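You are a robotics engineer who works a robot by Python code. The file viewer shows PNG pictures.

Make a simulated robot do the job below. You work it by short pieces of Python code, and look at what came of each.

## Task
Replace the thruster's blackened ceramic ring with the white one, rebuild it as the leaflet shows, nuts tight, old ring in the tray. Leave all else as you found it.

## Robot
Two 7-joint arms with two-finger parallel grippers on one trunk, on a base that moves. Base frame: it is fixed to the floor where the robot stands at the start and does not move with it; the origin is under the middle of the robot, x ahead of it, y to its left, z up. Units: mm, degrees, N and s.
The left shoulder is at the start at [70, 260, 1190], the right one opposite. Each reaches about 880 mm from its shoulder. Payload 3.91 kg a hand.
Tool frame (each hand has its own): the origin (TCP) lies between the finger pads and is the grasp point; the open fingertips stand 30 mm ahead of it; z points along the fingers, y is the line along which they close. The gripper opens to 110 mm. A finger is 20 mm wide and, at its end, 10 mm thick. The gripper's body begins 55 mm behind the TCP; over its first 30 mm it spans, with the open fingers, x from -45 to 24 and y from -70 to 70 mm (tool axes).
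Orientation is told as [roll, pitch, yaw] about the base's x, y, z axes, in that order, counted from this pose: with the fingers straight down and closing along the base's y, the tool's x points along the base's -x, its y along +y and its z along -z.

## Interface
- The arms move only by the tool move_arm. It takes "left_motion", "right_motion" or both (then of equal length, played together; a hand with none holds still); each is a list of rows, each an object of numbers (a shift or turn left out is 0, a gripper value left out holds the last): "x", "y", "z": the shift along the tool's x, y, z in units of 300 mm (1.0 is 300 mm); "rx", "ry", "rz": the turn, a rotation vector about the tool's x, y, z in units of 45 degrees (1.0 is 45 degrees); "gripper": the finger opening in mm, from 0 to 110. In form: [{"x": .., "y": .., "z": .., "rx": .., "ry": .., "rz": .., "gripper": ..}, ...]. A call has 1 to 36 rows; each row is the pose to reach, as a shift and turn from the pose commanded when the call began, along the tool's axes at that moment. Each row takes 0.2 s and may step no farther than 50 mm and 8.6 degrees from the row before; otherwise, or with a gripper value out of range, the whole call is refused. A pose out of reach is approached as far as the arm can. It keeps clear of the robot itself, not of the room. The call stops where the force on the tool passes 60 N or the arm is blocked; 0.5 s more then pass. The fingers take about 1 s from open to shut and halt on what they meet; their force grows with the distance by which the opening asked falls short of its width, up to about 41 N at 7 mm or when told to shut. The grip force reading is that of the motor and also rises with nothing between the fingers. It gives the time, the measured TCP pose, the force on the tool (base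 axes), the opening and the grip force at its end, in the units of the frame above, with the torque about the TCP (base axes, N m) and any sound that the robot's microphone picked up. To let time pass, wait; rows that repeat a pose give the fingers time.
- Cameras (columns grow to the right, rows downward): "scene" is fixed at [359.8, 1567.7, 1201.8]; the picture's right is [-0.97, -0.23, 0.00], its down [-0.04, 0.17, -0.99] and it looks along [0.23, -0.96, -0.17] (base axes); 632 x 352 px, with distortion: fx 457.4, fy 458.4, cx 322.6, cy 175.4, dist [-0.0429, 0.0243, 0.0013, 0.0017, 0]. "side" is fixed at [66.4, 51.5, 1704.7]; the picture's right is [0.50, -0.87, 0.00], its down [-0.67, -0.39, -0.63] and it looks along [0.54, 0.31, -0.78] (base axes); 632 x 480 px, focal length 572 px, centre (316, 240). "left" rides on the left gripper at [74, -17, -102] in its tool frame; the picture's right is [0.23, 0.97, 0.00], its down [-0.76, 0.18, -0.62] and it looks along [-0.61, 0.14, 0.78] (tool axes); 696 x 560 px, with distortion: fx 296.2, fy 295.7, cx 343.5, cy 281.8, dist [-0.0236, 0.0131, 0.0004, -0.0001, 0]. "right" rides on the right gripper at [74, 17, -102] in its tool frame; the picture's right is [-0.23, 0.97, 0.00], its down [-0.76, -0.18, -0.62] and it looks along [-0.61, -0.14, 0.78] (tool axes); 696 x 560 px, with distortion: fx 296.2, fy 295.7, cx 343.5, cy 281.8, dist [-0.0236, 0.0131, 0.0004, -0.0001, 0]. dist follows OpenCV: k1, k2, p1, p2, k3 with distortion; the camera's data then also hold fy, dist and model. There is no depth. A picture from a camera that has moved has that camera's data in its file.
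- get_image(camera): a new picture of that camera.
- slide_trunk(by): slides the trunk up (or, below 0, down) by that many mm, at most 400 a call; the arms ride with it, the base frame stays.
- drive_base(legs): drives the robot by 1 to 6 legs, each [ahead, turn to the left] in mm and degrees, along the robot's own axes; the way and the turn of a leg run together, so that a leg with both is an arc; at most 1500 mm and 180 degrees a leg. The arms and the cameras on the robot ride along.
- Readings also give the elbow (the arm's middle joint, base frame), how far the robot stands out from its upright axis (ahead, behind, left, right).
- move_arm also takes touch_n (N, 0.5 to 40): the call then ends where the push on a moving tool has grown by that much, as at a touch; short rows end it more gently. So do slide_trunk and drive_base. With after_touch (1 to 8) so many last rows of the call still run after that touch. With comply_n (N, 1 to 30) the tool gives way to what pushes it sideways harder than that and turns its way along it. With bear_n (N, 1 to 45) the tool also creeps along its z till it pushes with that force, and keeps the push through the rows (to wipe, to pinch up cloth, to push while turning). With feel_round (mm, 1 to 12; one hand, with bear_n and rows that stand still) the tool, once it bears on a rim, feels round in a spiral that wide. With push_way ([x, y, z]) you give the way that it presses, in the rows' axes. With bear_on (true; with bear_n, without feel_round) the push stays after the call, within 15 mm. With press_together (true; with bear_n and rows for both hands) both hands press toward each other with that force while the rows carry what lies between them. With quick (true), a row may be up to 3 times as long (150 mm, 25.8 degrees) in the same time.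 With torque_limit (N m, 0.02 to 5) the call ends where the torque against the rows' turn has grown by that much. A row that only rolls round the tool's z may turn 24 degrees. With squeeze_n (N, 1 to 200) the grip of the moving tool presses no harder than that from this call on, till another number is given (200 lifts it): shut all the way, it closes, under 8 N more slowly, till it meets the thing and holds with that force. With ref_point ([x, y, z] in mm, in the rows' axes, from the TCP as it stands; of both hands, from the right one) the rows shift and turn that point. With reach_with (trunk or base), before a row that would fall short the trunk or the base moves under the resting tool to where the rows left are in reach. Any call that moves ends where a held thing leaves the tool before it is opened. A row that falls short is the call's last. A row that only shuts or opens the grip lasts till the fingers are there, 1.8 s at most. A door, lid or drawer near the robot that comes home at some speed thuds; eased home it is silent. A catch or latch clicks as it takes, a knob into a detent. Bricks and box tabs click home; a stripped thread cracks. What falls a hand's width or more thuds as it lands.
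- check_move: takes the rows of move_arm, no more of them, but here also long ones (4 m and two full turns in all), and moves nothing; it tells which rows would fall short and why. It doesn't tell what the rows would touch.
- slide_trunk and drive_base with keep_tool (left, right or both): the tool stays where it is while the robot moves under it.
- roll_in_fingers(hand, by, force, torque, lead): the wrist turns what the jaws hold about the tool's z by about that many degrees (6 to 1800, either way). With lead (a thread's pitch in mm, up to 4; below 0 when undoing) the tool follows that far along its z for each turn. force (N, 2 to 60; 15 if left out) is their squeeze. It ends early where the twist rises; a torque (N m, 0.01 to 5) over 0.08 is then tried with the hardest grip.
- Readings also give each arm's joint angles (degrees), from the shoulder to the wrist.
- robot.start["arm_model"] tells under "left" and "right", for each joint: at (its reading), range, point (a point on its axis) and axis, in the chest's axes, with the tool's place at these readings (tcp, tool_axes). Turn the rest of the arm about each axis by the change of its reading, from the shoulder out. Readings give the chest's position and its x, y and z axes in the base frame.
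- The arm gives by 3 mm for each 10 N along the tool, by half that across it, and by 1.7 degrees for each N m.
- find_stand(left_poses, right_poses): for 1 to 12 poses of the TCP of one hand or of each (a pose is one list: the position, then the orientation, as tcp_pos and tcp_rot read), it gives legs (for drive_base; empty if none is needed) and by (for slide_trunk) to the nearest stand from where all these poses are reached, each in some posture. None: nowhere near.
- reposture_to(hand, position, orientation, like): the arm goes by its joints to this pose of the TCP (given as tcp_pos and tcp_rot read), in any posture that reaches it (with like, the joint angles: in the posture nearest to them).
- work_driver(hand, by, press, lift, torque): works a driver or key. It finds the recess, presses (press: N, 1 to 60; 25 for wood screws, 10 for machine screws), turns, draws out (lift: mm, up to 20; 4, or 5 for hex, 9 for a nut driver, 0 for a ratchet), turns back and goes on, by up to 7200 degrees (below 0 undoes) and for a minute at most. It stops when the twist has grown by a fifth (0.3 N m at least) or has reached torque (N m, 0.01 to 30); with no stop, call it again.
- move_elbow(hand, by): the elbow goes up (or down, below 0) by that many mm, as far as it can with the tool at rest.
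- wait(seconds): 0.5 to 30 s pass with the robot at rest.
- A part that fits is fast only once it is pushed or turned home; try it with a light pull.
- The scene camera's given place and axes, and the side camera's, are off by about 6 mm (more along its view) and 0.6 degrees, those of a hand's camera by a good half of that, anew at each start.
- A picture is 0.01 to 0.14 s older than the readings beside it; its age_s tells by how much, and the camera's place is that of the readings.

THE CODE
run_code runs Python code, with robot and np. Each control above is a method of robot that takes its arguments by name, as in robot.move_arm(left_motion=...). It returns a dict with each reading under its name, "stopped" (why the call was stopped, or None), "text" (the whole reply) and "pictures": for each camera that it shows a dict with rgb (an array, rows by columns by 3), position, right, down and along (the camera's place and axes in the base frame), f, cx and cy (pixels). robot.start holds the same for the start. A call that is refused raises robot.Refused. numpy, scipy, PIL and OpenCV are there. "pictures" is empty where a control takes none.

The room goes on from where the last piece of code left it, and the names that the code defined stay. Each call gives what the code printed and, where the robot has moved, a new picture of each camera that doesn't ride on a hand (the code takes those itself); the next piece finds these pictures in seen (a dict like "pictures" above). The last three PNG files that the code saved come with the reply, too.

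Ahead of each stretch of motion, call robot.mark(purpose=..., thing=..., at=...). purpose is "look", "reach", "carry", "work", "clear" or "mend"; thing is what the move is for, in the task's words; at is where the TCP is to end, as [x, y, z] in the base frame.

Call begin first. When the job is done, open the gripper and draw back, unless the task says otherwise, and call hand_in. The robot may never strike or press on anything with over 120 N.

Request:
begin()

```text
The code runs in /workdir/runs/start0.
time: 0.0
left_tcp_pos: [397.2, 443.9, 1081.6]
left_tcp_rot: [-0.1, 0.0, -0.1]
left_ft_force: [0.0, -0.4, -0.6]
left_torque: [0.02, -0.01, -0.01]
left_width: 110.2
left_grip_force: 0.0
left_joint angles: [-18.7, 131.9, 16.2, 122.8, -60.3, 28.1, 143.5]
left_elbow: [181.0, 534.7, 1429.5]
right_tcp_pos: [315.4, 25.7, 1152.4]
right_tcp_rot: [0.0, 0.0, 0.0]
right_ft_force: [0.1, 0.1, -0.4]
right_torque: [0.01, 0.01, 0.0]
right_width: 110.1
right_grip_force: 0.0
right_joint angles: [128.8, -1.5, -81.8, 116.6, -75.8, 37.0, -144.2]
right_elbow: [362.4, -220.2, 1428.1]
trunk travel left (down, up): [-700.0, 240.0]
robot x, y, heading: [-0.0, 1.0, 0.1]
stands out: [450.0, 284.0, 620.0, 323.0]
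chest position: [-0.7, 0.1, 1189.8]
chest axes: [[1.0, 0.0, -0.0001], [0.0, 1.0, -0.0002], [0.0001, 0.0002, 1.0]]
at 0 s; pictures: scene, side
```

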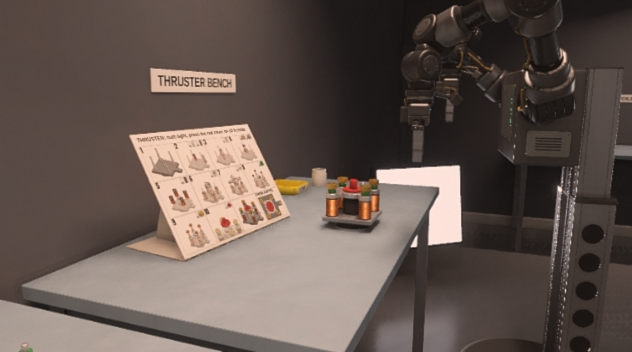

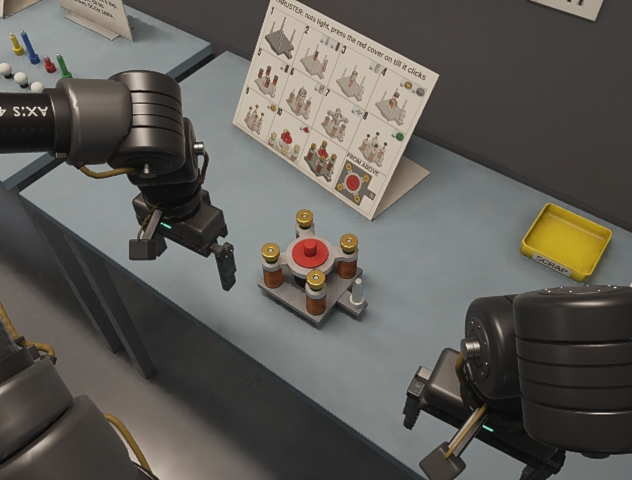

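```python
from PIL import Image
import cv2, os, json
print(os.getcwd())
print({k:(v if k not in('pictures','text') else None) for k,v in robot.start.items()})
def save(p,name,scale=1,box=None):
    im=Image.fromarray(p['rgb'])
    if box: im=im.crop(box)
    im=im.resize((int(im.width*scale),int(im.height*scale)),Image.LANCZOS)
    im.save(name)
P={}
for c in ['scene','side','left','right']:
    r=robot.get_image(camera=c)
    P[c]=r['pictures'][c]
    print(c,{k:v for k,v in P[c].items() if k!='rgb'})
save(P['left'],'l.png',1.5);save(P['right'],'r.png',1.5);save(P['side'],'s.png',5,(220,0,450,230))
```

```text
/workdir/runs/start0
{'stopped': None, 'text': None, 'time': 0.0, 'left_tcp_pos': [397.2, 443.9, 1081.6], 'left_tcp_rot': [-0.1, 0.0, -0.1], 'left_ft_force': [0.0, -0.4, -0.6], 'left_torque': [0.02, -0.01, -0.01], 'left_width': 110.2, 'left_grip_force': 0.0, 'left_joint angles': [-18.7, 131.9, 16.2, 122.8, -60.3, 28.1, 143.5], 'left_elbow': [181.0, 534.7, 1429.5], 'right_tcp_pos': [315.4, 25.7, 1152.4], 'right_tcp_rot': [0.0, 0.0, 0.0], 'right_ft_force': [0.1, 0.1, -0.4], 'right_torque': [0.01, 0.01, 0.0], 'right_width': 110.1, 'right_grip_force': 0.0, 'right_joint angles': [128.8, -1.5, -81.8, 116.6, -75.8, 37.0, -144.2], 'right_elbow': [362.4, -220.2, 1428.1], 'trunk travel left (down, up)': [-700.0, 240.0], 'robot x, y, heading': [-0.0, 1.0, 0.1], 'stands out': [450.0, 284.0, 620.0, 323.0], 'chest position': [-0.7, 0.1, 1189.8], 'chest axes': [[1.0, 0.0, -0.0001], [0.0, 1.0, -0.0002], [0.0001, 0.0002, 1.0]], 'pictures': None, 'arm_model': {'left': {'at': [-18.7, 131.94, 16.17, 122.79, -60.3, 28.13, 143.51], 'range': [[-66.0, 170.0], [-23.0, 147.0], [-147.0, 147.0], [2.0, 144.0], [-84.0, 84.0], [-115.0, 115.0], [-172.0, 172.0]], 'point': [[69.8, 187.5, 0.1], [69.8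, 259.9, 0.1], [94.2, 344.3, 72.0], [181.2, 535.5, 236.3], [366.7, 422.0, 149.6], [396.1, 443.8, 81.2], [396.1, 443.8, 26.2]], 'axis': [[0.0, -1.0, -0.0002], [0.9472, 0.0001, -0.3206], [-0.2143, -0.7437, -0.6333], [0.0348, 0.6421, -0.7658], [-0.7087, -0.5244, -0.4719], [-0.5948, 0.8039, 0.0], [-0.0004, -0.0003, 1.0]], 'slides': [False, False, False, False, False, False, False], 'tcp': [396.2, 443.8, -108.8], 'tool_axes': [[-1.0, 0.0, -0.0004], [0.0, 1.0, 0.0003], [0.0004, 0.0003, -1.0]]}, 'right': {'at': [128.8, -1.51, -81.81, 116.6, -75.81, 37.04, -144.18], 'range': [[-66.0, 170.0], [-23.0, 147.0], [-147.0, 147.0], [2.0, 144.0], [-84.0, 84.0], [-115.0, 115.0], [-172.0, 172.0]], 'point': [[69.8, -188.1, 0.0], [69.8, -260.4, 0.0], [158.3, -257.4, 71.1], [361.2, -219.8, 240.0], [277.6, -2.8, 213.3], [315.5, 24.6, 151.5], [315.5, 24.6, 96.5]], 'axis': [[0.0, -1.0, -0.0002], [0.6267, 0.0002, -0.7792], [0.779, 0.0262, 0.6265], [-0.6174, -0.1426, 0.7736], [0.6475, 0.4664, 0.6027], [-0.5845, 0.8114, 0.0001], [0.0003, 0.0003, -1.0]], 'slides': [False, False, False, False, False, False, False], 'tcp': [315.6, 24.6, -38.5], 'tool_axes': [[-1.0, 0.0008, -0.0003], [0.0008, 1.0, 0.0003], [0.0003, 0.0003, -1.0]]}}}
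scene {'position': array([ 359.8, 1567.7, 1201.8]), 'right': array([-0.9726, -0.2325,  0.    ]), 'down': array([-0.0395,  0.1652, -0.9855]), 'along': array([ 0.2291, -0.9585, -0.1698]), 'f': 457.4, 'cx': 322.6, 'cy': 175.4, 'fy': 458.4, 'dist': array([-0.0429,  0.0243,  0.0013,  0.0017,  0.    ]), 'model': 'radial', 'age_s': 0.09}
side {'position': array([  66.4,   51.5, 1704.7]), 'right': array([ 0.4997, -0.8662,  0.    ]), 'down': array([-0.6745, -0.3891, -0.6275]), 'along': array([ 0.5435,  0.3135, -0.7786]), 'f': 572.0, 'cx': 316.0, 'cy': 240.0, 'age_s': 0.097}
left {'position': array([ 321.6,  427.8, 1182.7]), 'right': array([-2.263e-01,  9.740e-01, -1.000e-04]), 'down': array([0.7625, 0.1772, 0.6222]), 'along': array([ 0.606 ,  0.1408, -0.7829]), 'f': 296.2, 'cx': 343.5, 'cy': 281.8, 'fy': 295.7, 'dist': array([-0.0236,  0.0131,  0.0004, -0.0001,  0.    ]), 'model': 'radial', 'age_s': 0.099}
right {'position': array([ 241.5,   42.6, 1250.8]), 'right': array([ 2.279e-01,  9.737e-01, -1.000e-04]), 'down': array([ 0.7609, -0.178 ,  0.6239]), 'along': array([ 0.6074, -0.1423, -0.7815]), 'f': 296.2, 'cx': 343.5, 'cy': 281.8, 'fy': 295.7, 'dist': array([-0.0236,  0.0131,  0.0004, -0.0001,  0.    ]), 'model': 'radial', 'age_s': 0.098}
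at 0 s; pictures: l.png, r.png, s.png
```

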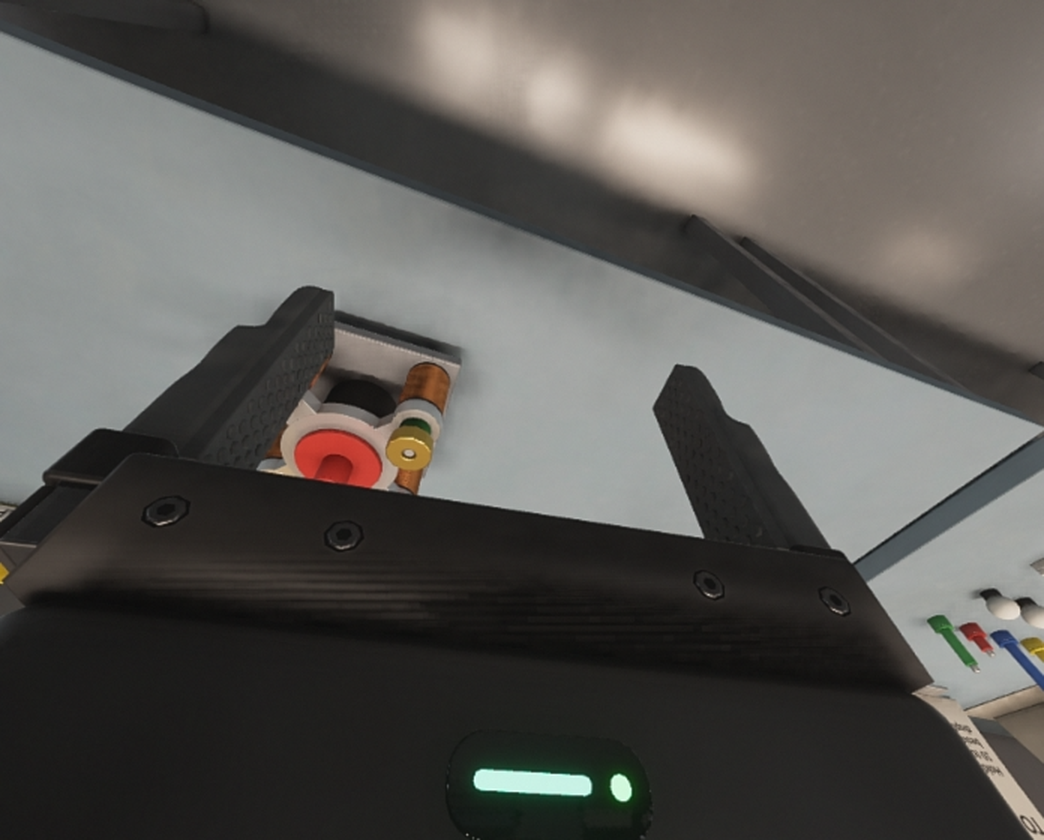

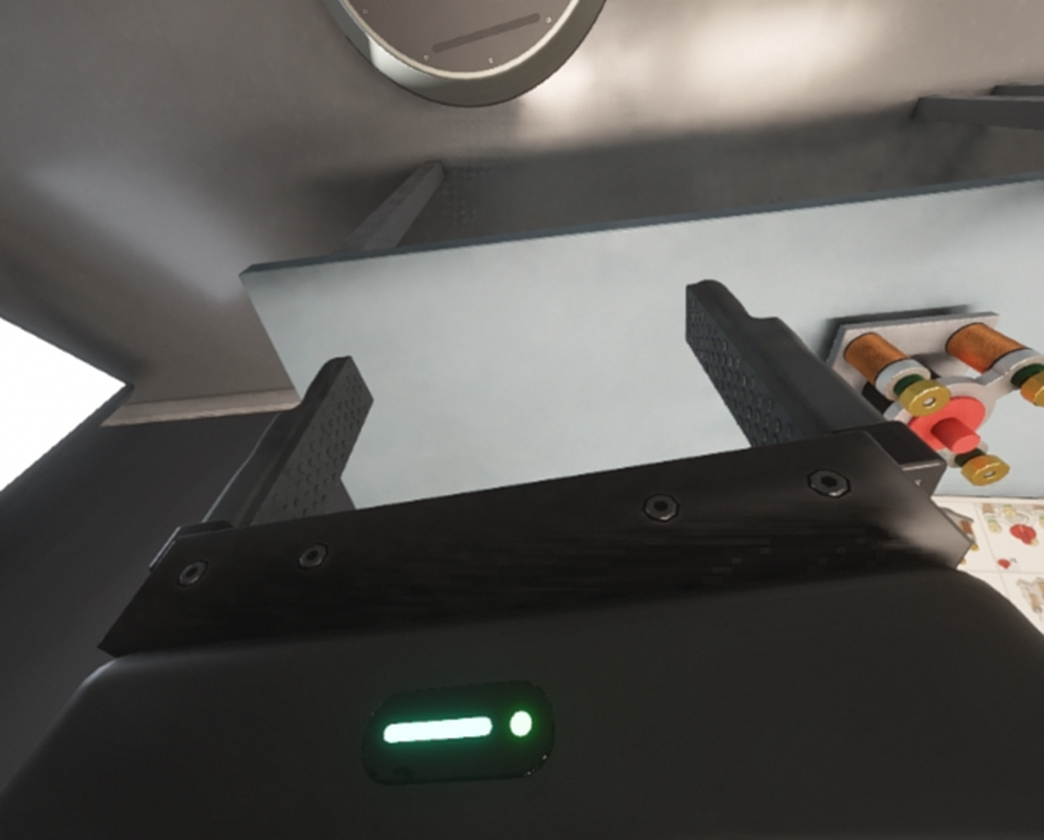

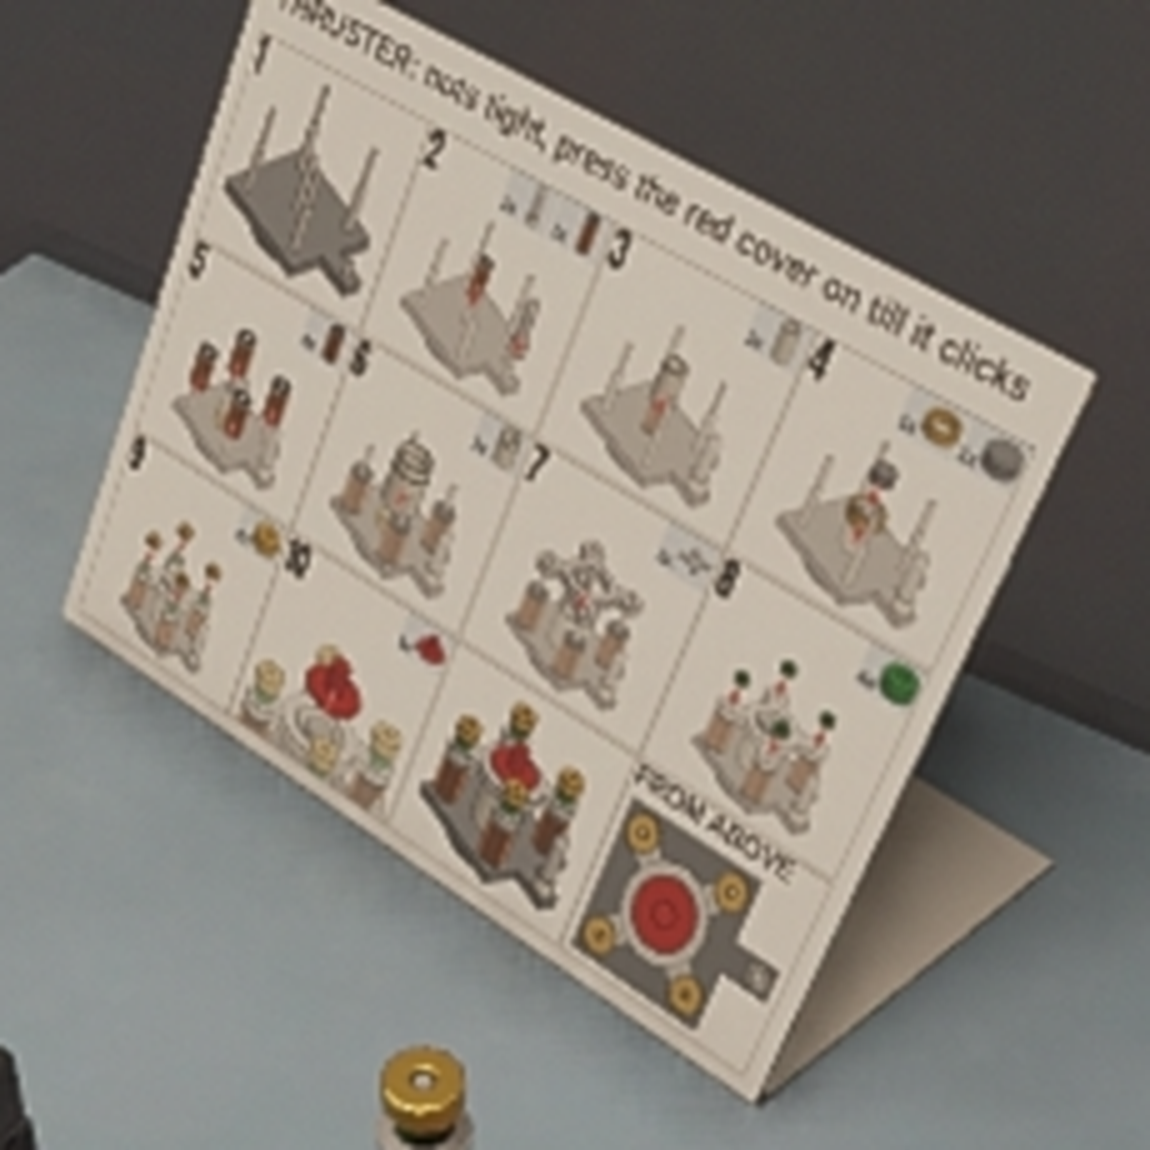

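```python
save(P['side'],'s.png',8,(245,195,385,335));save(P['scene'],'sc.png',8,(260,150,400,250));save(P['scene'],'sc2.png',6,(120,115,300,270))
```

```text
at 0 s; pictures: s.png, sc.png, sc2.png
```

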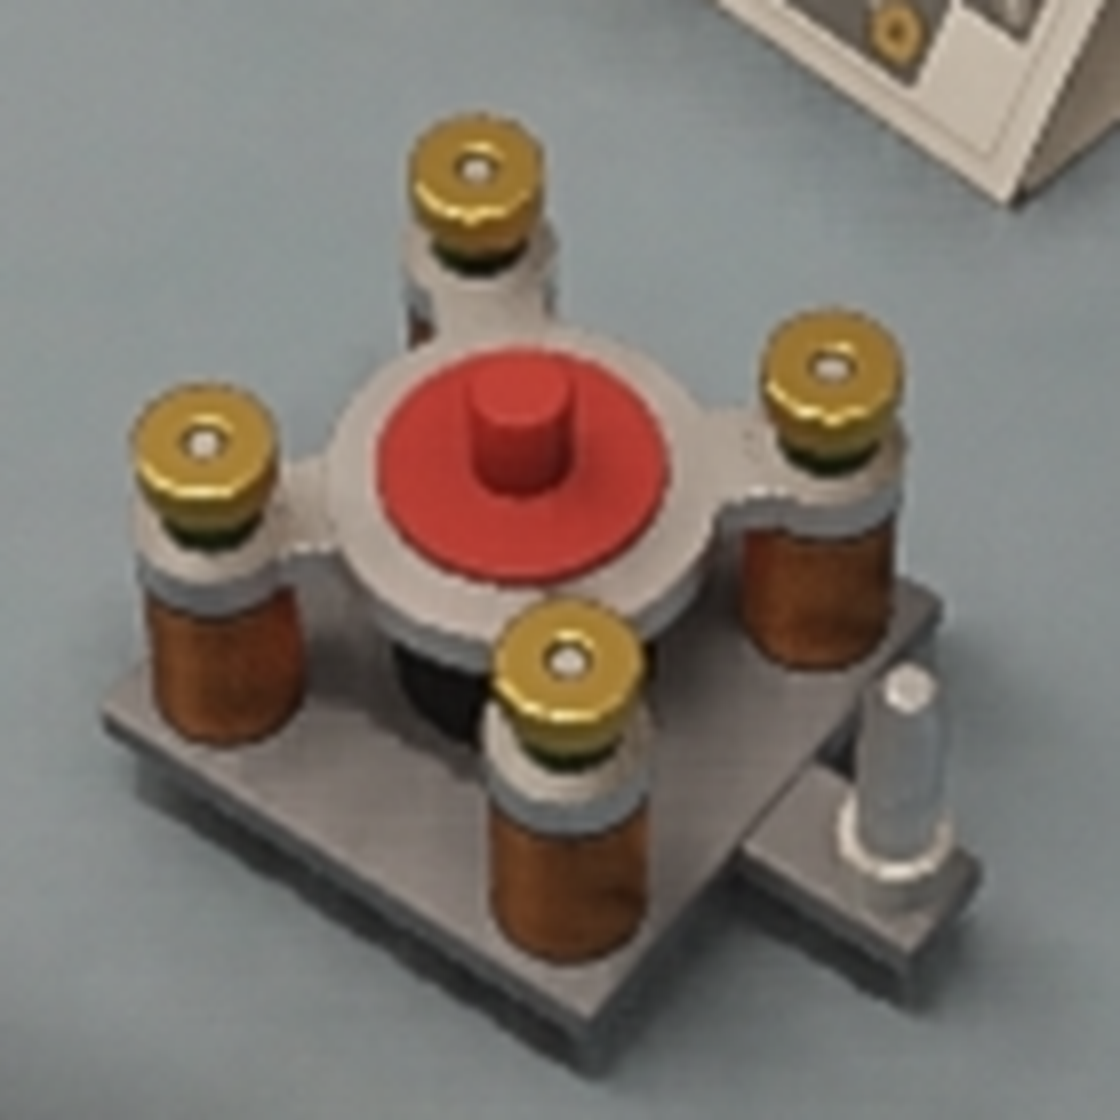

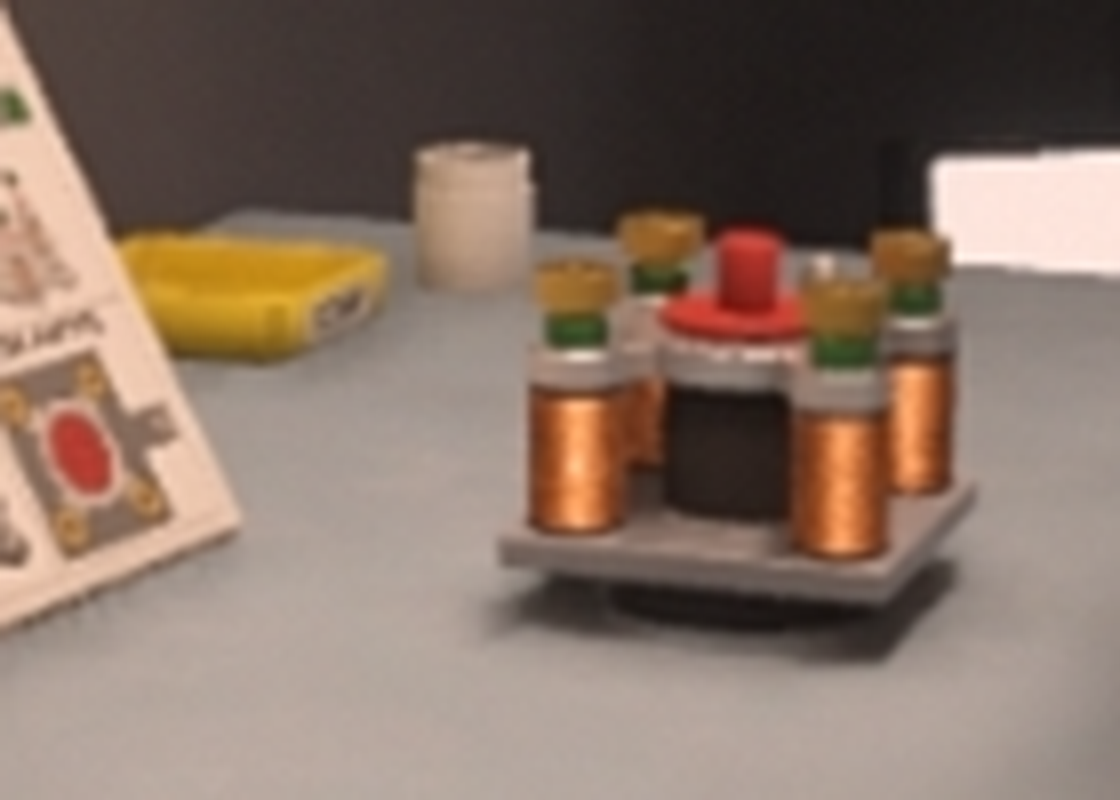

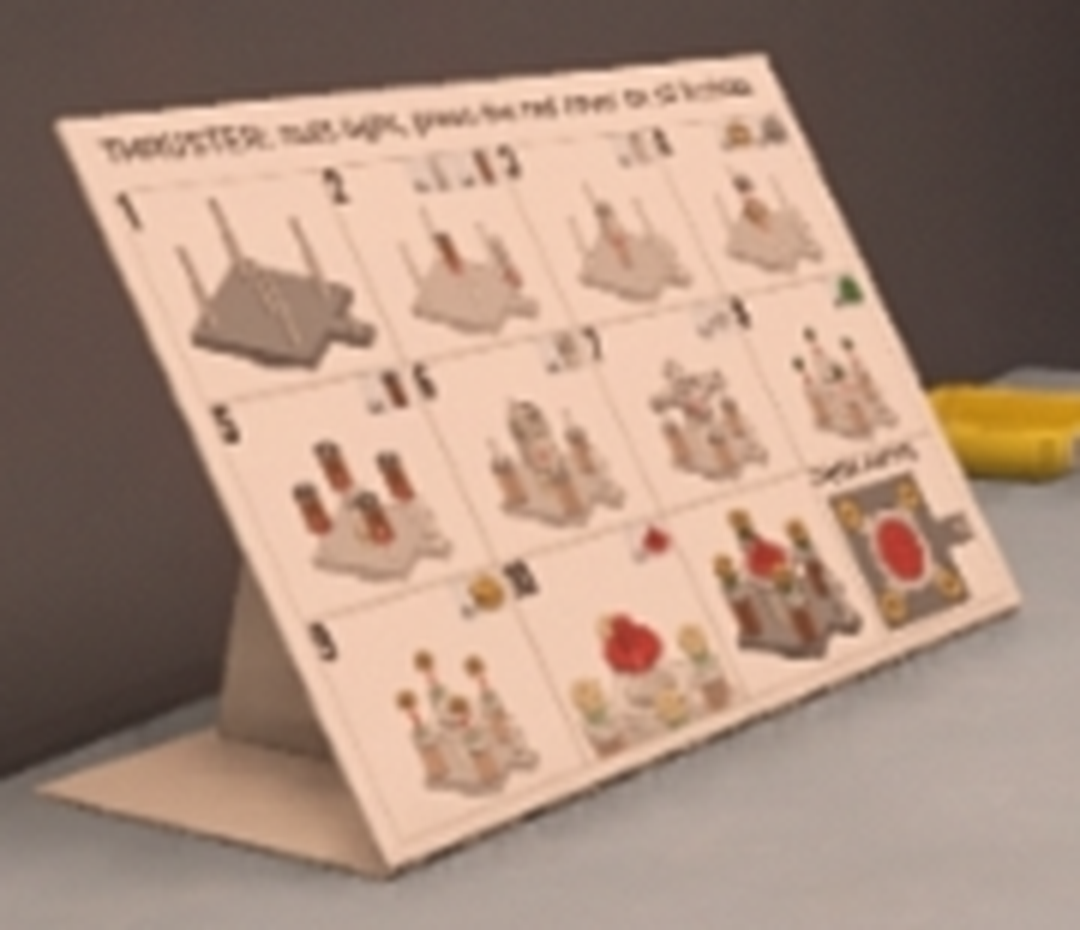

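```python
from scipy.spatial.transform import Rotation as Rot
from scipy.optimize import least_squares
np.set_printoptions(precision=1,suppress=True,linewidth=160)
def KD(p):
    K=np.array([[p['f'],0,p['cx']],[0,p.get('fy',p['f']),p['cy']],[0,0,1.]])
    D=np.array(p.get('dist',np.zeros(5)),float)
    return K,D
def CR(p):
    M=np.array([p['right'],p['down'],p['along']],float)
    U,_,V=np.linalg.svd(M); return U@V
def ray(p,u,v):
    K,D=KD(p)
    xy=cv2.undistortPointsIter(np.array([[[u,v]]],float),K,D,None,None,(3,50,1e-9))[0,0]
    d=CR(p).T@np.array([xy[0],xy[1],1]); return np.array(p['position'],float),d/np.linalg.norm(d)
def proj(p,X):
    K,D=KD(p); X=np.atleast_2d(np.array(X,float))
    Xc=(X-np.array(p['position']))@CR(p).T
    return cv2.projectPoints(Xc,np.zeros(3),np.zeros(3),K,D)[0][:,0,:]
def atz(p,u,v,z):
    o,d=ray(p,u,v); return o+d*(z-o[2])/d[2]
def tri(obs):
    A=np.zeros((3,3));b=np.zeros(3);rs=[]
    for p,u,v in obs:
        o,d=ray(p,u,v);M=np.eye(3)-np.outer(d,d);A+=M;b+=M@o;rs.append((o,M))
    X=np.linalg.solve(A,b)
    return X,np.array([np.linalg.norm(M@(X-o)) for o,M in rs])
def z2(x,y,s,x0,y0): return (x0+(x+.5)/s-.5,y0+(y+.5)/s-.5)
S=lambda x,y:(P['side'],*z2(x,y,8,245,195))
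C=lambda x,y:(P['scene'],*z2(x,y,8,260,150))
L=lambda x,y:(P['left'],*z2(x,y,1.5,0,0))
R_=lambda x,y:(P['right'],*z2(x,y,1.5,0,0))
print('far-left nut',tri([S(477,170),C(577,266)]))
print('near-left',tri([S(205,443),C(846,284),L(408,454)]))
print('near-right',tri([S(569,661),C(910,236),R_(929,400)]))
print('far-right',tri([S(831,368),C(662,217),R_(986,470)]))
print('knob',tri([S(522,390),C(750,235)]))
print('plate corner near-left',tri([S(103,711),C(885,577),L(461,365)]))
print('plate corner near-right',tri([S(588,1020),C(975,484),R_(843,324)]))
save(P['left'],'l.png',6,(160,190,340,340));save(P['right'],'r.png',6,(530,190,696,350))
```

```text
far-left nut (array([614.9, 390.4, 973.1]), array([1.6, 1.6]))
near-left (array([523.5, 402.4, 973.2]), array([2.3, 1.2, 2. ]))
near-right (array([512.3, 310.4, 972.8]), array([1. , 2.8, 3.1]))
far-right (array([588.9, 326.7, 987. ]), array([31.6, 12.2, 34.2]))
knob (array([563.6, 349.3, 978.9]), array([1.2, 1.2]))
plate corner near-left (array([506.5, 424.9, 882.3]), array([2.3, 0.8, 2.3]))
plate corner near-right (array([489.5, 293.1, 881.2]), array([1.9, 2.6, 4.5]))
at 0 s; pictures: l.png, r.png
```

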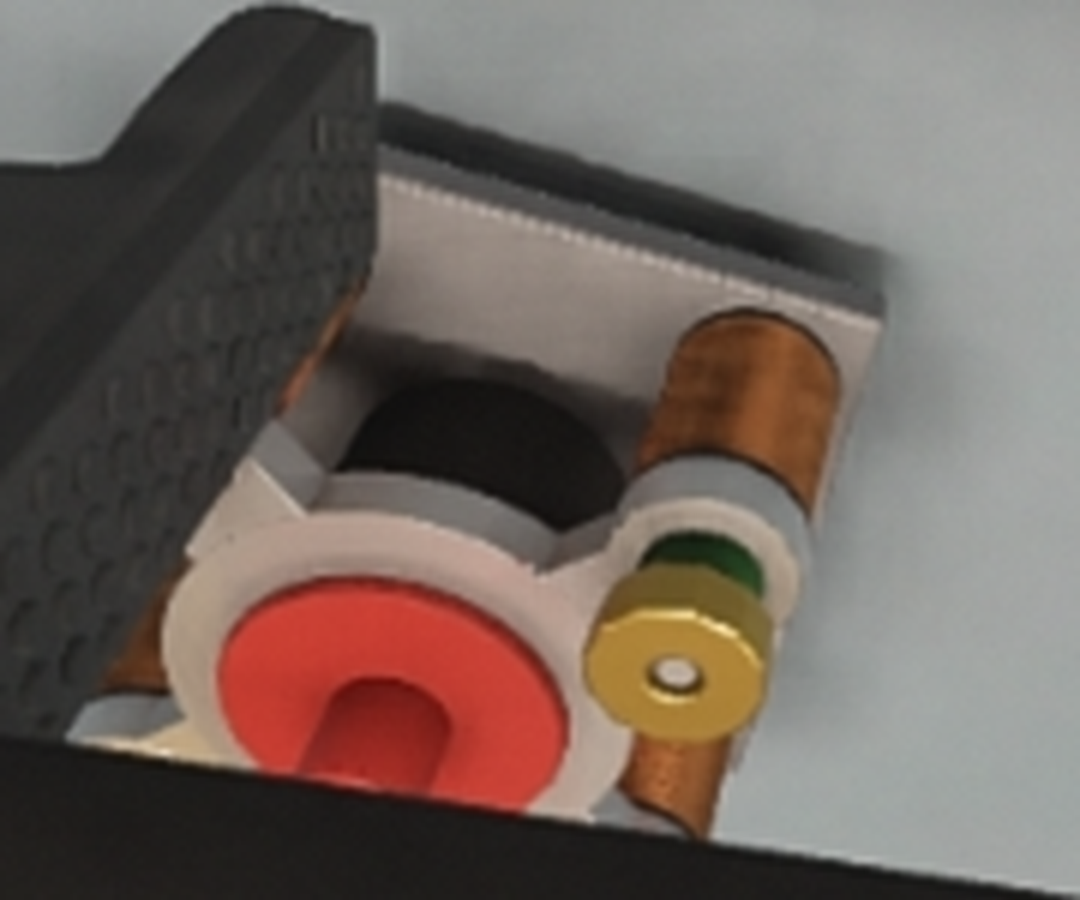

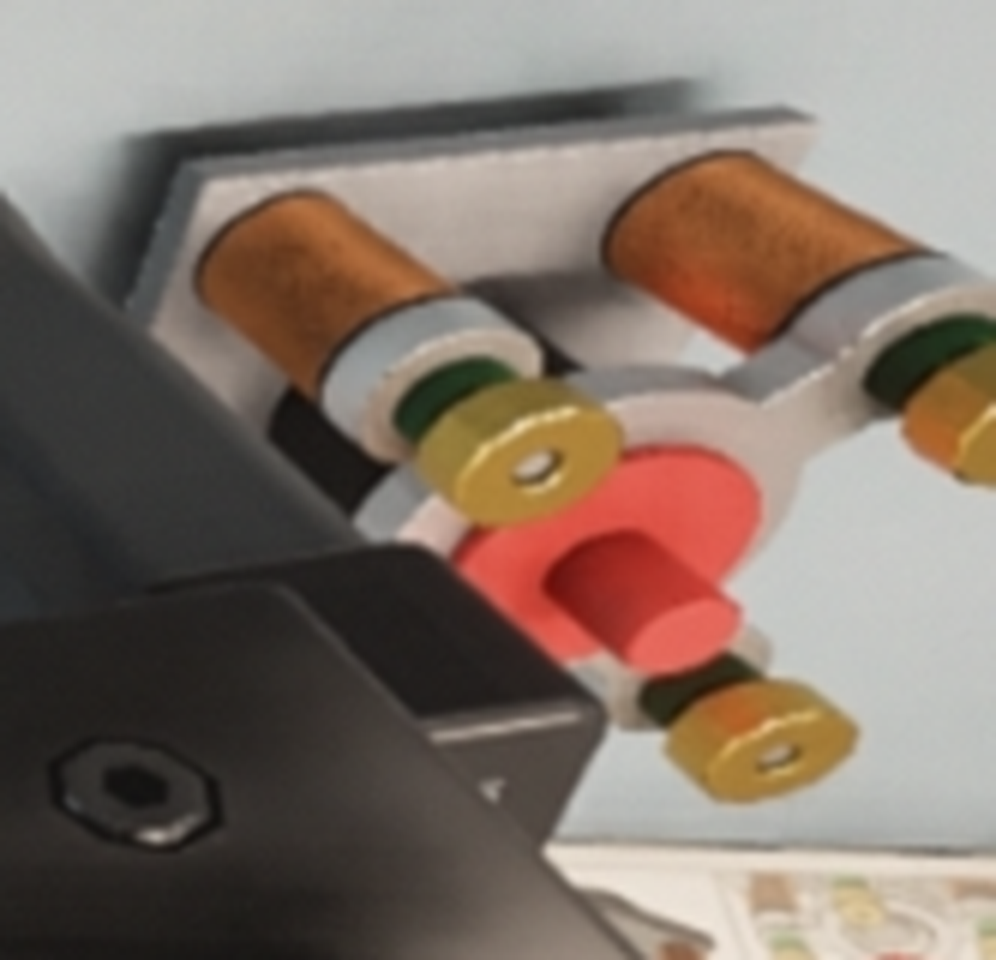

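```python
S1=lambda x,y:(P['side'],x,y); C1=lambda x,y:(P['scene'],x,y)
SL=lambda x,y:(P['side'],*z2(x,y,5,220,0)); CL=lambda x,y:(P['scene'],*z2(x,y,6,120,115))
bl=tri([SL(63,612),CL(390,876)]);br=tri([SL(757,1102),CL(1020,608)]);tr=tri([SL(1097,374),CL(765,54)])
print(bl,br,tr)
print('table corner',tri([C1(439,187),R_(241,273)]))
print('table corner2',tri([S1(19,194),L(1043,424)]))
bl,br,tr=bl[0],br[0],tr[0]; tl=bl+tr-br
print(tl,np.linalg.norm(br-bl),np.linalg.norm(tr-br))
def rect(p,name,W=1500):
    Hh=int(W*np.linalg.norm(tr-br)/np.linalg.norm(br-bl))
    a,b=np.meshgrid(np.linspace(-.02,1.02,W),np.linspace(-.02,1.02,Hh))
    X=tl+a[...,None]*(tr-tl)+b[...,None]*(bl-tl)
    uv=proj(p,X.reshape(-1,3)).reshape(Hh,W,2).astype(np.float32)
    Image.fromarray(cv2.remap(p['rgb'],uv[...,0],uv[...,1],cv2.INTER_LANCZOS4)).save(name)
rect(P['side'],'leaf.png')
save(P['side'],'s.png',2.2); save(P['scene'],'sc.png',16,(300,160,345,200))
```

```text
(array([863.5, 732.2, 856.5]), array([0.6, 0.6])) (array([756.1, 324.8, 857. ]), array([0.5, 0.5])) (array([ 897.1,  287. , 1121. ]), array([1.9, 1.9]))
table corner (array([ 324. , -230.9,  856.1]), array([0.8, 0.8]))
table corner2 (array([465.3, 987.1, 847.6]), array([0.6, 0.6]))
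[1004.4  694.4 1120.5] 421.3174770829373 301.6248894655127
at 0 s; pictures: leaf.png, s.png, sc.png
```

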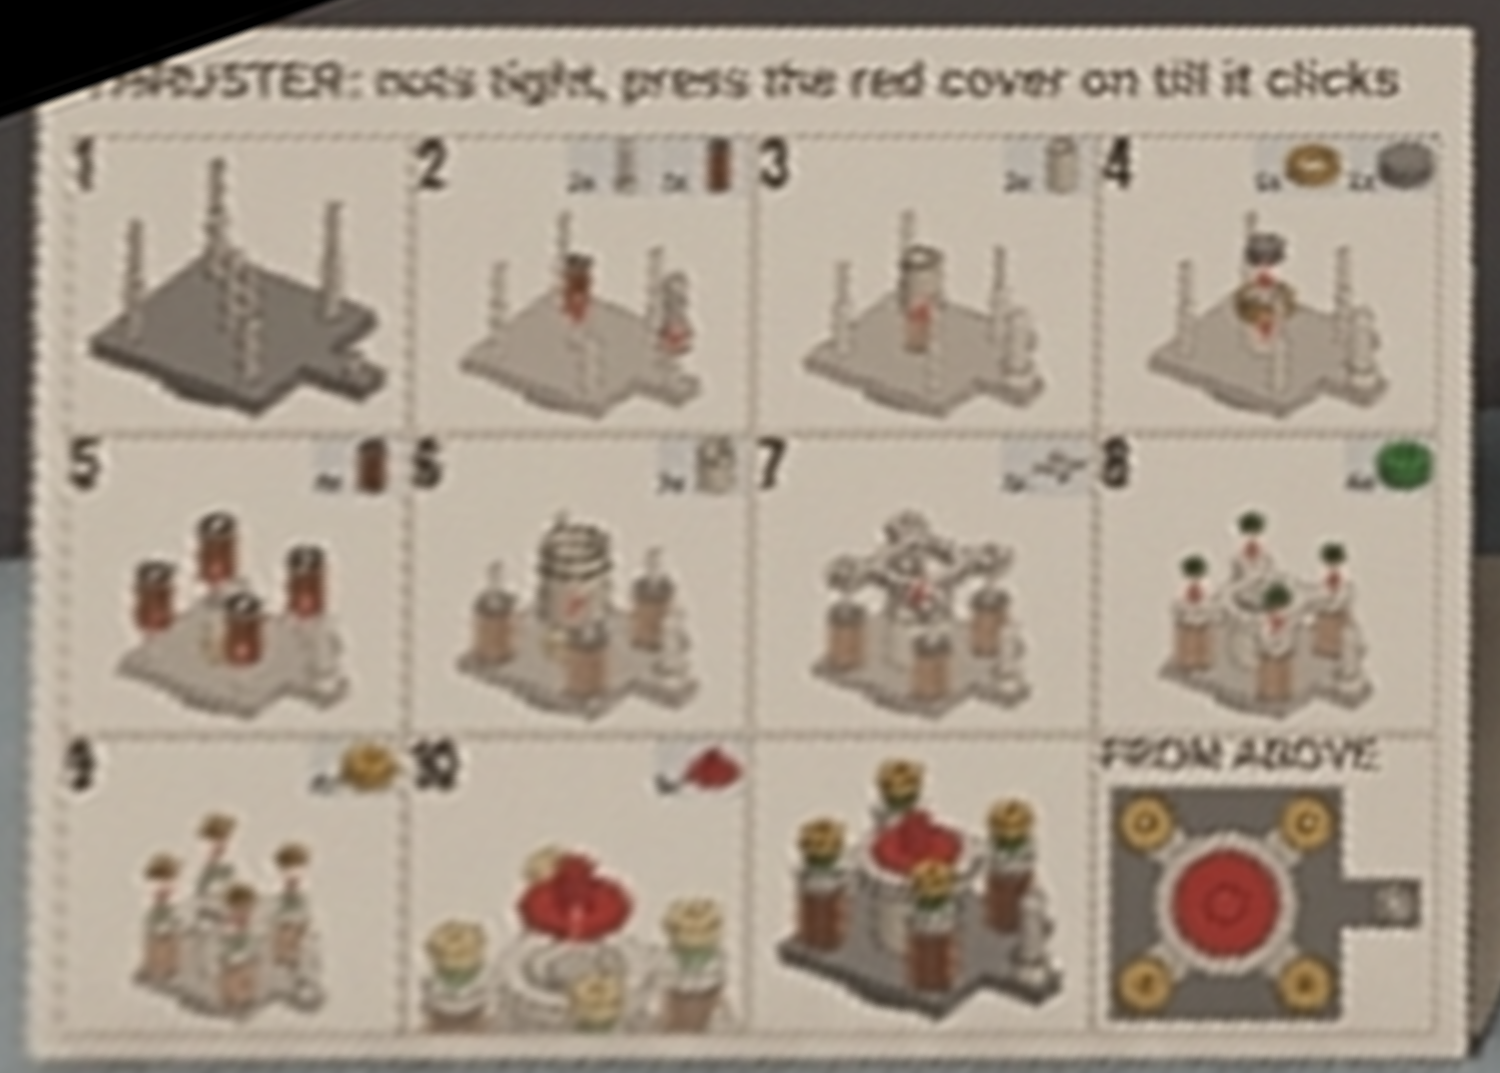

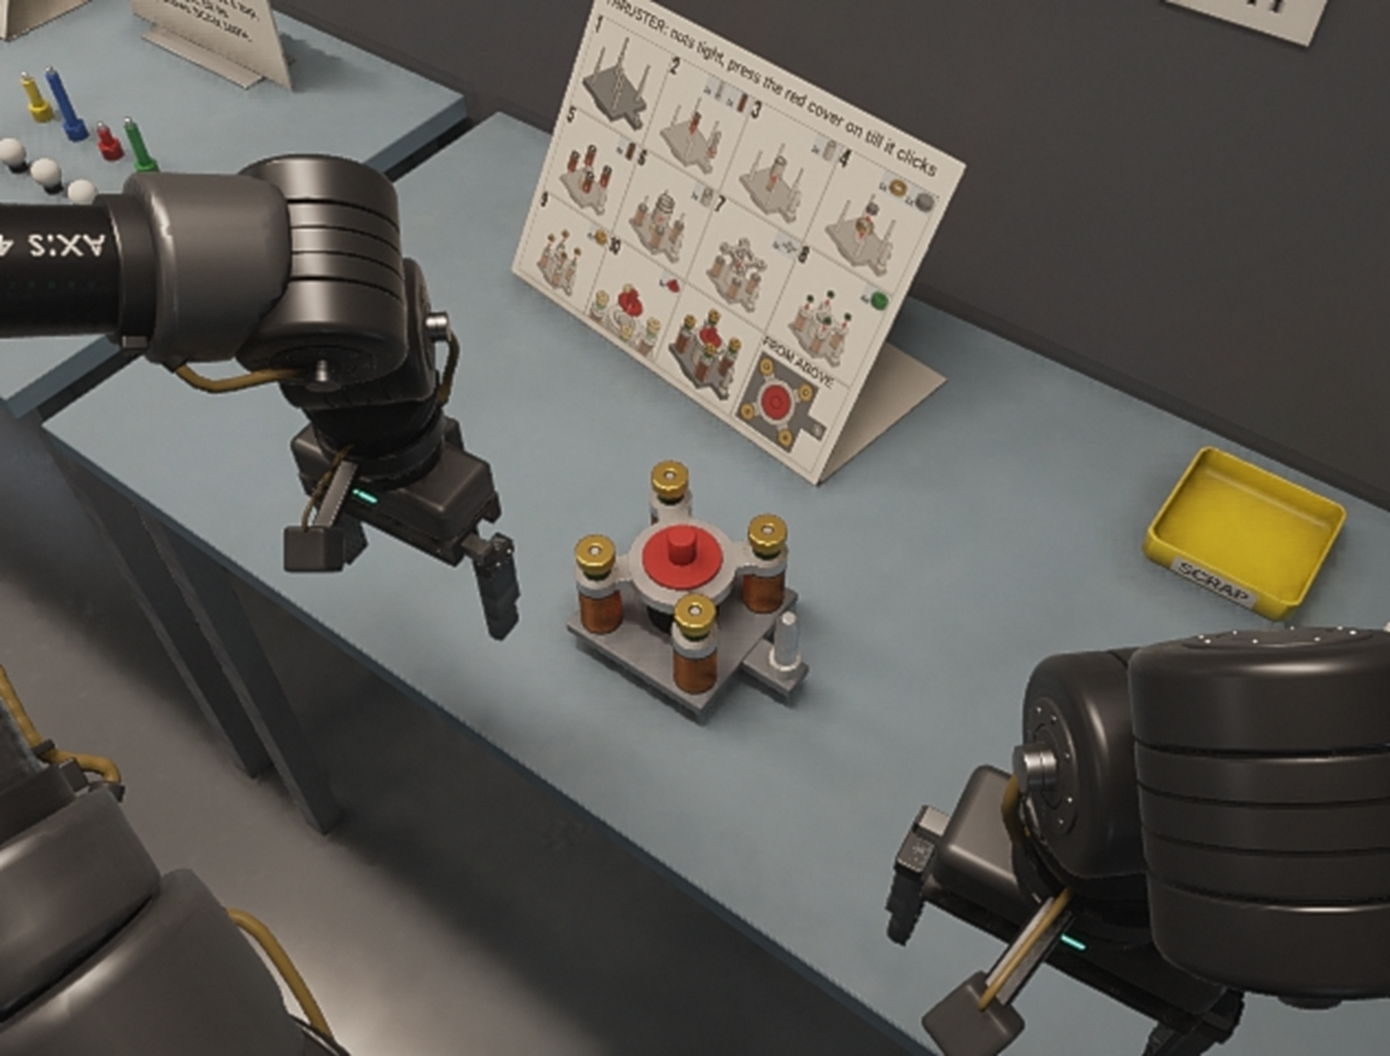

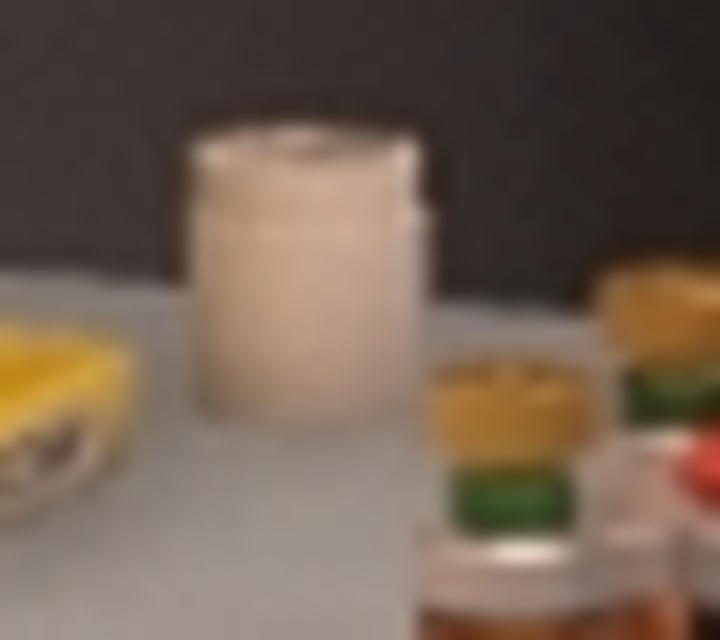

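```python
S2=lambda x,y:(P['side'],*z2(x,y,2.2,0,0))
for n,q in dict(a=(1206,448),b=(1349,510),c=(1292,610),d=(1143,538)).items():
    print(n,atz(*S2(*q),885))
print('tray corner',tri([S2(1290,606),C(385,260)]), tri([S2(1147,538),C(285,302)]))
CR16=lambda x,y:(P['scene'],*z2(x,y,16,300,160))
for z in (853,856,859): print('ring foot front',atz(*CR16(308,425),z))
print(atz(*S2(1388,626),900),atz(*S2(1388,626),870))
# sizes from the scene camera
def zat(c,X):
    o,d=ray(*c); t=((X[0]-o[0])*d[0]+(X[1]-o[1])*d[1])/(d[0]**2+d[1]**2); return (o+t*d)
NL=(523.5,402.4)
for n,y in dict(top=284,nutbot=335,spbot=366,spiderbot=410,coilbot=552).items(): print(n,zat(C(842,y),NL))
o=P['scene']['position'];dd=(np.array([*NL,960])-o)@P['scene']['along'];print('mm per px8',dd/457.4/8)
print('cathode',tri([S(908,686),C(822,262)]))
save(P['side'],'s.png',8,(560,240,632,330))
Lp=[[523.5,402.4,990,0,0,0],[614.9,390.4,990,0,0,0],[512,310,990,0,0,0],[604,298,990,0,0,0],[600,560,890,0,0,0]]
Rp=[[563,350,960,0,0,0],[563,350,1060,0,0,0],[760,0,920,0,0,0],[660,-150,920,0,0,0]]
print(robot.find_stand(left_poses=Lp,right_poses=Rp))
print(robot.find_stand(left_poses=Lp+Rp))
```

```text
a [942.6  37.4 885. ]
b [932.4 -87.4 885. ]
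c [803.5 -70.6 885. ]
d [815.7  54.4 885. ]
tray corner (array([808.3, -68.5, 883.8]), array([0.5, 0.5])) (array([820. ,  51.7, 885.3]), array([2.1, 2.1]))
ring foot front [ 787.3 -155.7  853. ]
ring foot front [ 783.6 -140.9  856. ]
ring foot front [ 779.9 -126.1  859. ]
[ 811.7 -136.3  900. ] [ 839.5 -143.3  870. ]
top [525.1 402.6 974.4]
nutbot [524.8 402.6 957.5]
spbot [524.7 402.6 947.1]
spiderbot [524.4 402.5 932.4]
coilbot [523.7 402.4 884.5]
mm per px8 0.3267111281154351
cathode (array([553.3, 254.7, 953.2]), array([0.3, 0.3]))
{'stopped': None, 'text': 'legs: [[0.0, 63.4], [167.7, 0.0], [0.0, -48.4]]\nby: 0.0', 'legs': [[0.0, 63.4], [167.7, 0.0], [0.0, -48.4]], 'by': 0.0, 'pictures': {}}
{'stopped': None, 'text': 'legs: [[0.0, -45.0], [106.1, 0.0], [0.0, 30.0]]\nby: 0.0', 'legs': [[0.0, -45.0], [106.1, 0.0], [0.0, 30.0]], 'by': 0.0, 'pictures': {}}
at 0 s; pictures: scene, side, s.png
```

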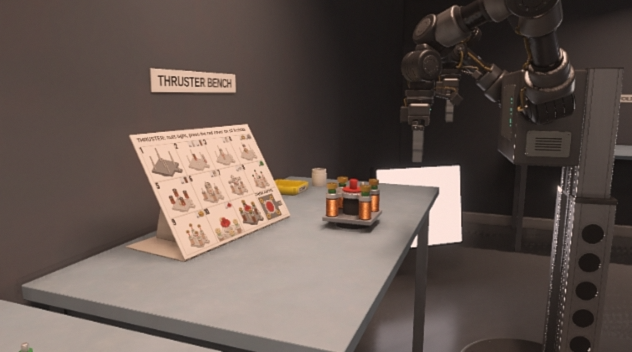

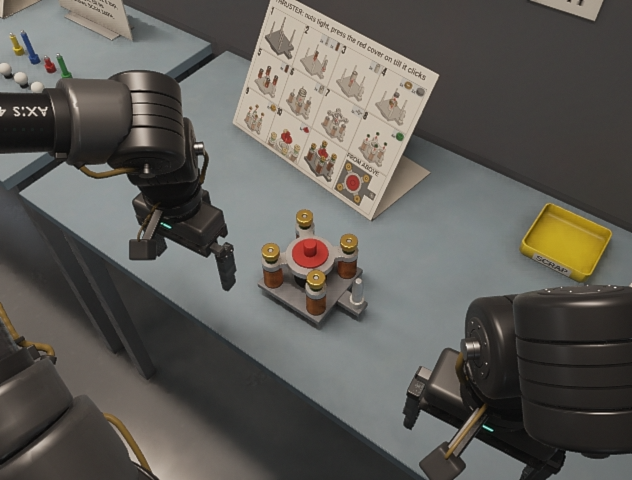

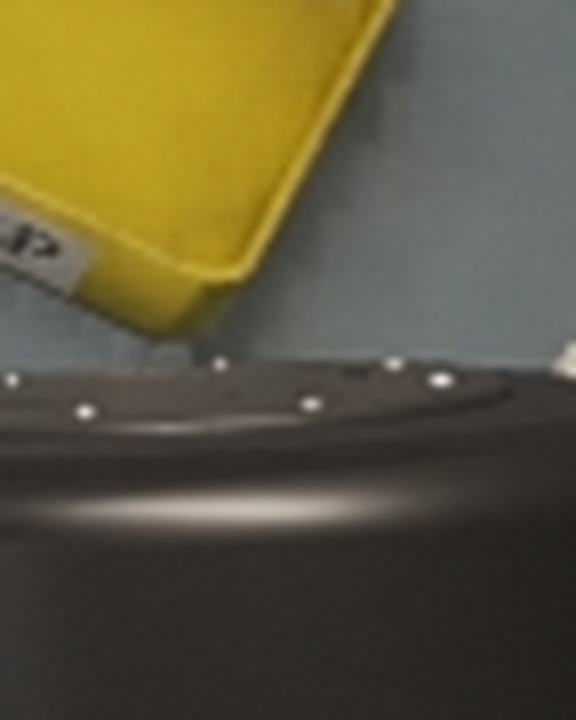

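```python
print('leg foot',atz(*R_(432,163),0),atz(*R_(443,165),0),atz(*R_(422,166),0))
print('leg scene',tri([C1(423,300),R_(415,190)]))
for z in (0,100,200,250,300):
    pts=np.array([atz(*R_(*q),z) for q in [(325,2),(350,50),(400,90),(470,106),(540,84),(585,42),(604,2)]])
    f=least_squares(lambda c:np.hypot(pts[:,0]-c[0],pts[:,1]-c[1])-c[2],[0,0,250]);print(z,f.x)
print(tri([C1(462,349),R_(470,100)]))
save(P['scene'],'sc.png',3,(330,0,632,352))
```

```text
leg foot [ 366.4 -198.3    0. ] [ 376.8 -173.3    0. ] [ 366.9 -224.6    0. ]
leg scene (array([ 362.1, -160.8,  415.1]), array([5.5, 5.5]))
0 [-36.8  -3.4 326.7]
100 [-14.6   0.3 300.6]
200 [  7.7   4.  274.5]
250 [ 18.8   5.8 261.4]
300 [ 29.9   7.6 248.3]
(array([240.2, -41.5, 295.9]), array([20.1, 20.1]))
at 0 s; pictures: sc.png
```

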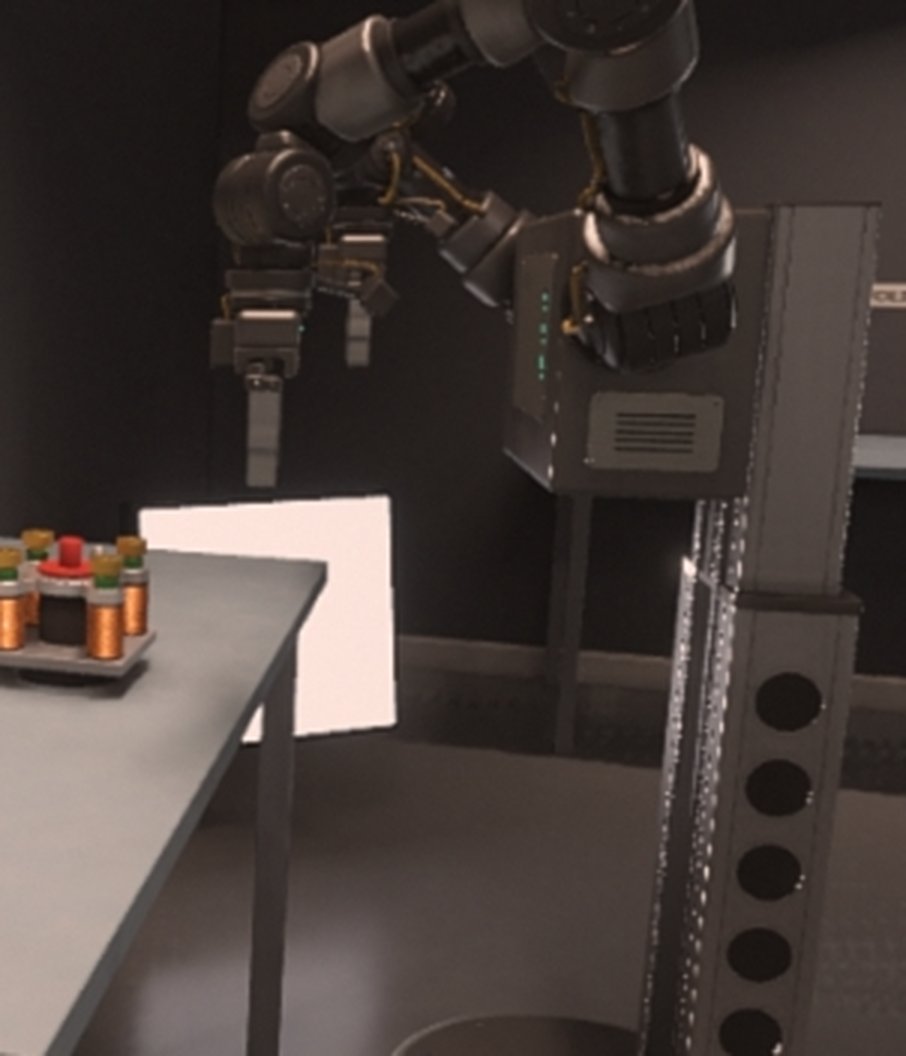

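```python
r=robot.get_image(camera='left'); print(r['text']); print(r.keys())
r=robot.get_image(camera='right'); print(r['text'])
print(repr(r['pictures']['right']['position'].tolist()), r['pictures']['right']['right'].tolist())
c=robot.check_move(left_motion=[{'x':-0.5,'y':-0.3}]); print(c)
```

```text
taken
dict_keys(['stopped', 'text', 'taken', 'pictures'])
taken
[241.5, 42.6, 1250.8] [0.2279, 0.9737, -0.0001]
{'stopped': None, 'text': 'every row is in reach', 'every row is in reach': '', 'pictures': {}}
at 0 s; pictures: scene, side
```

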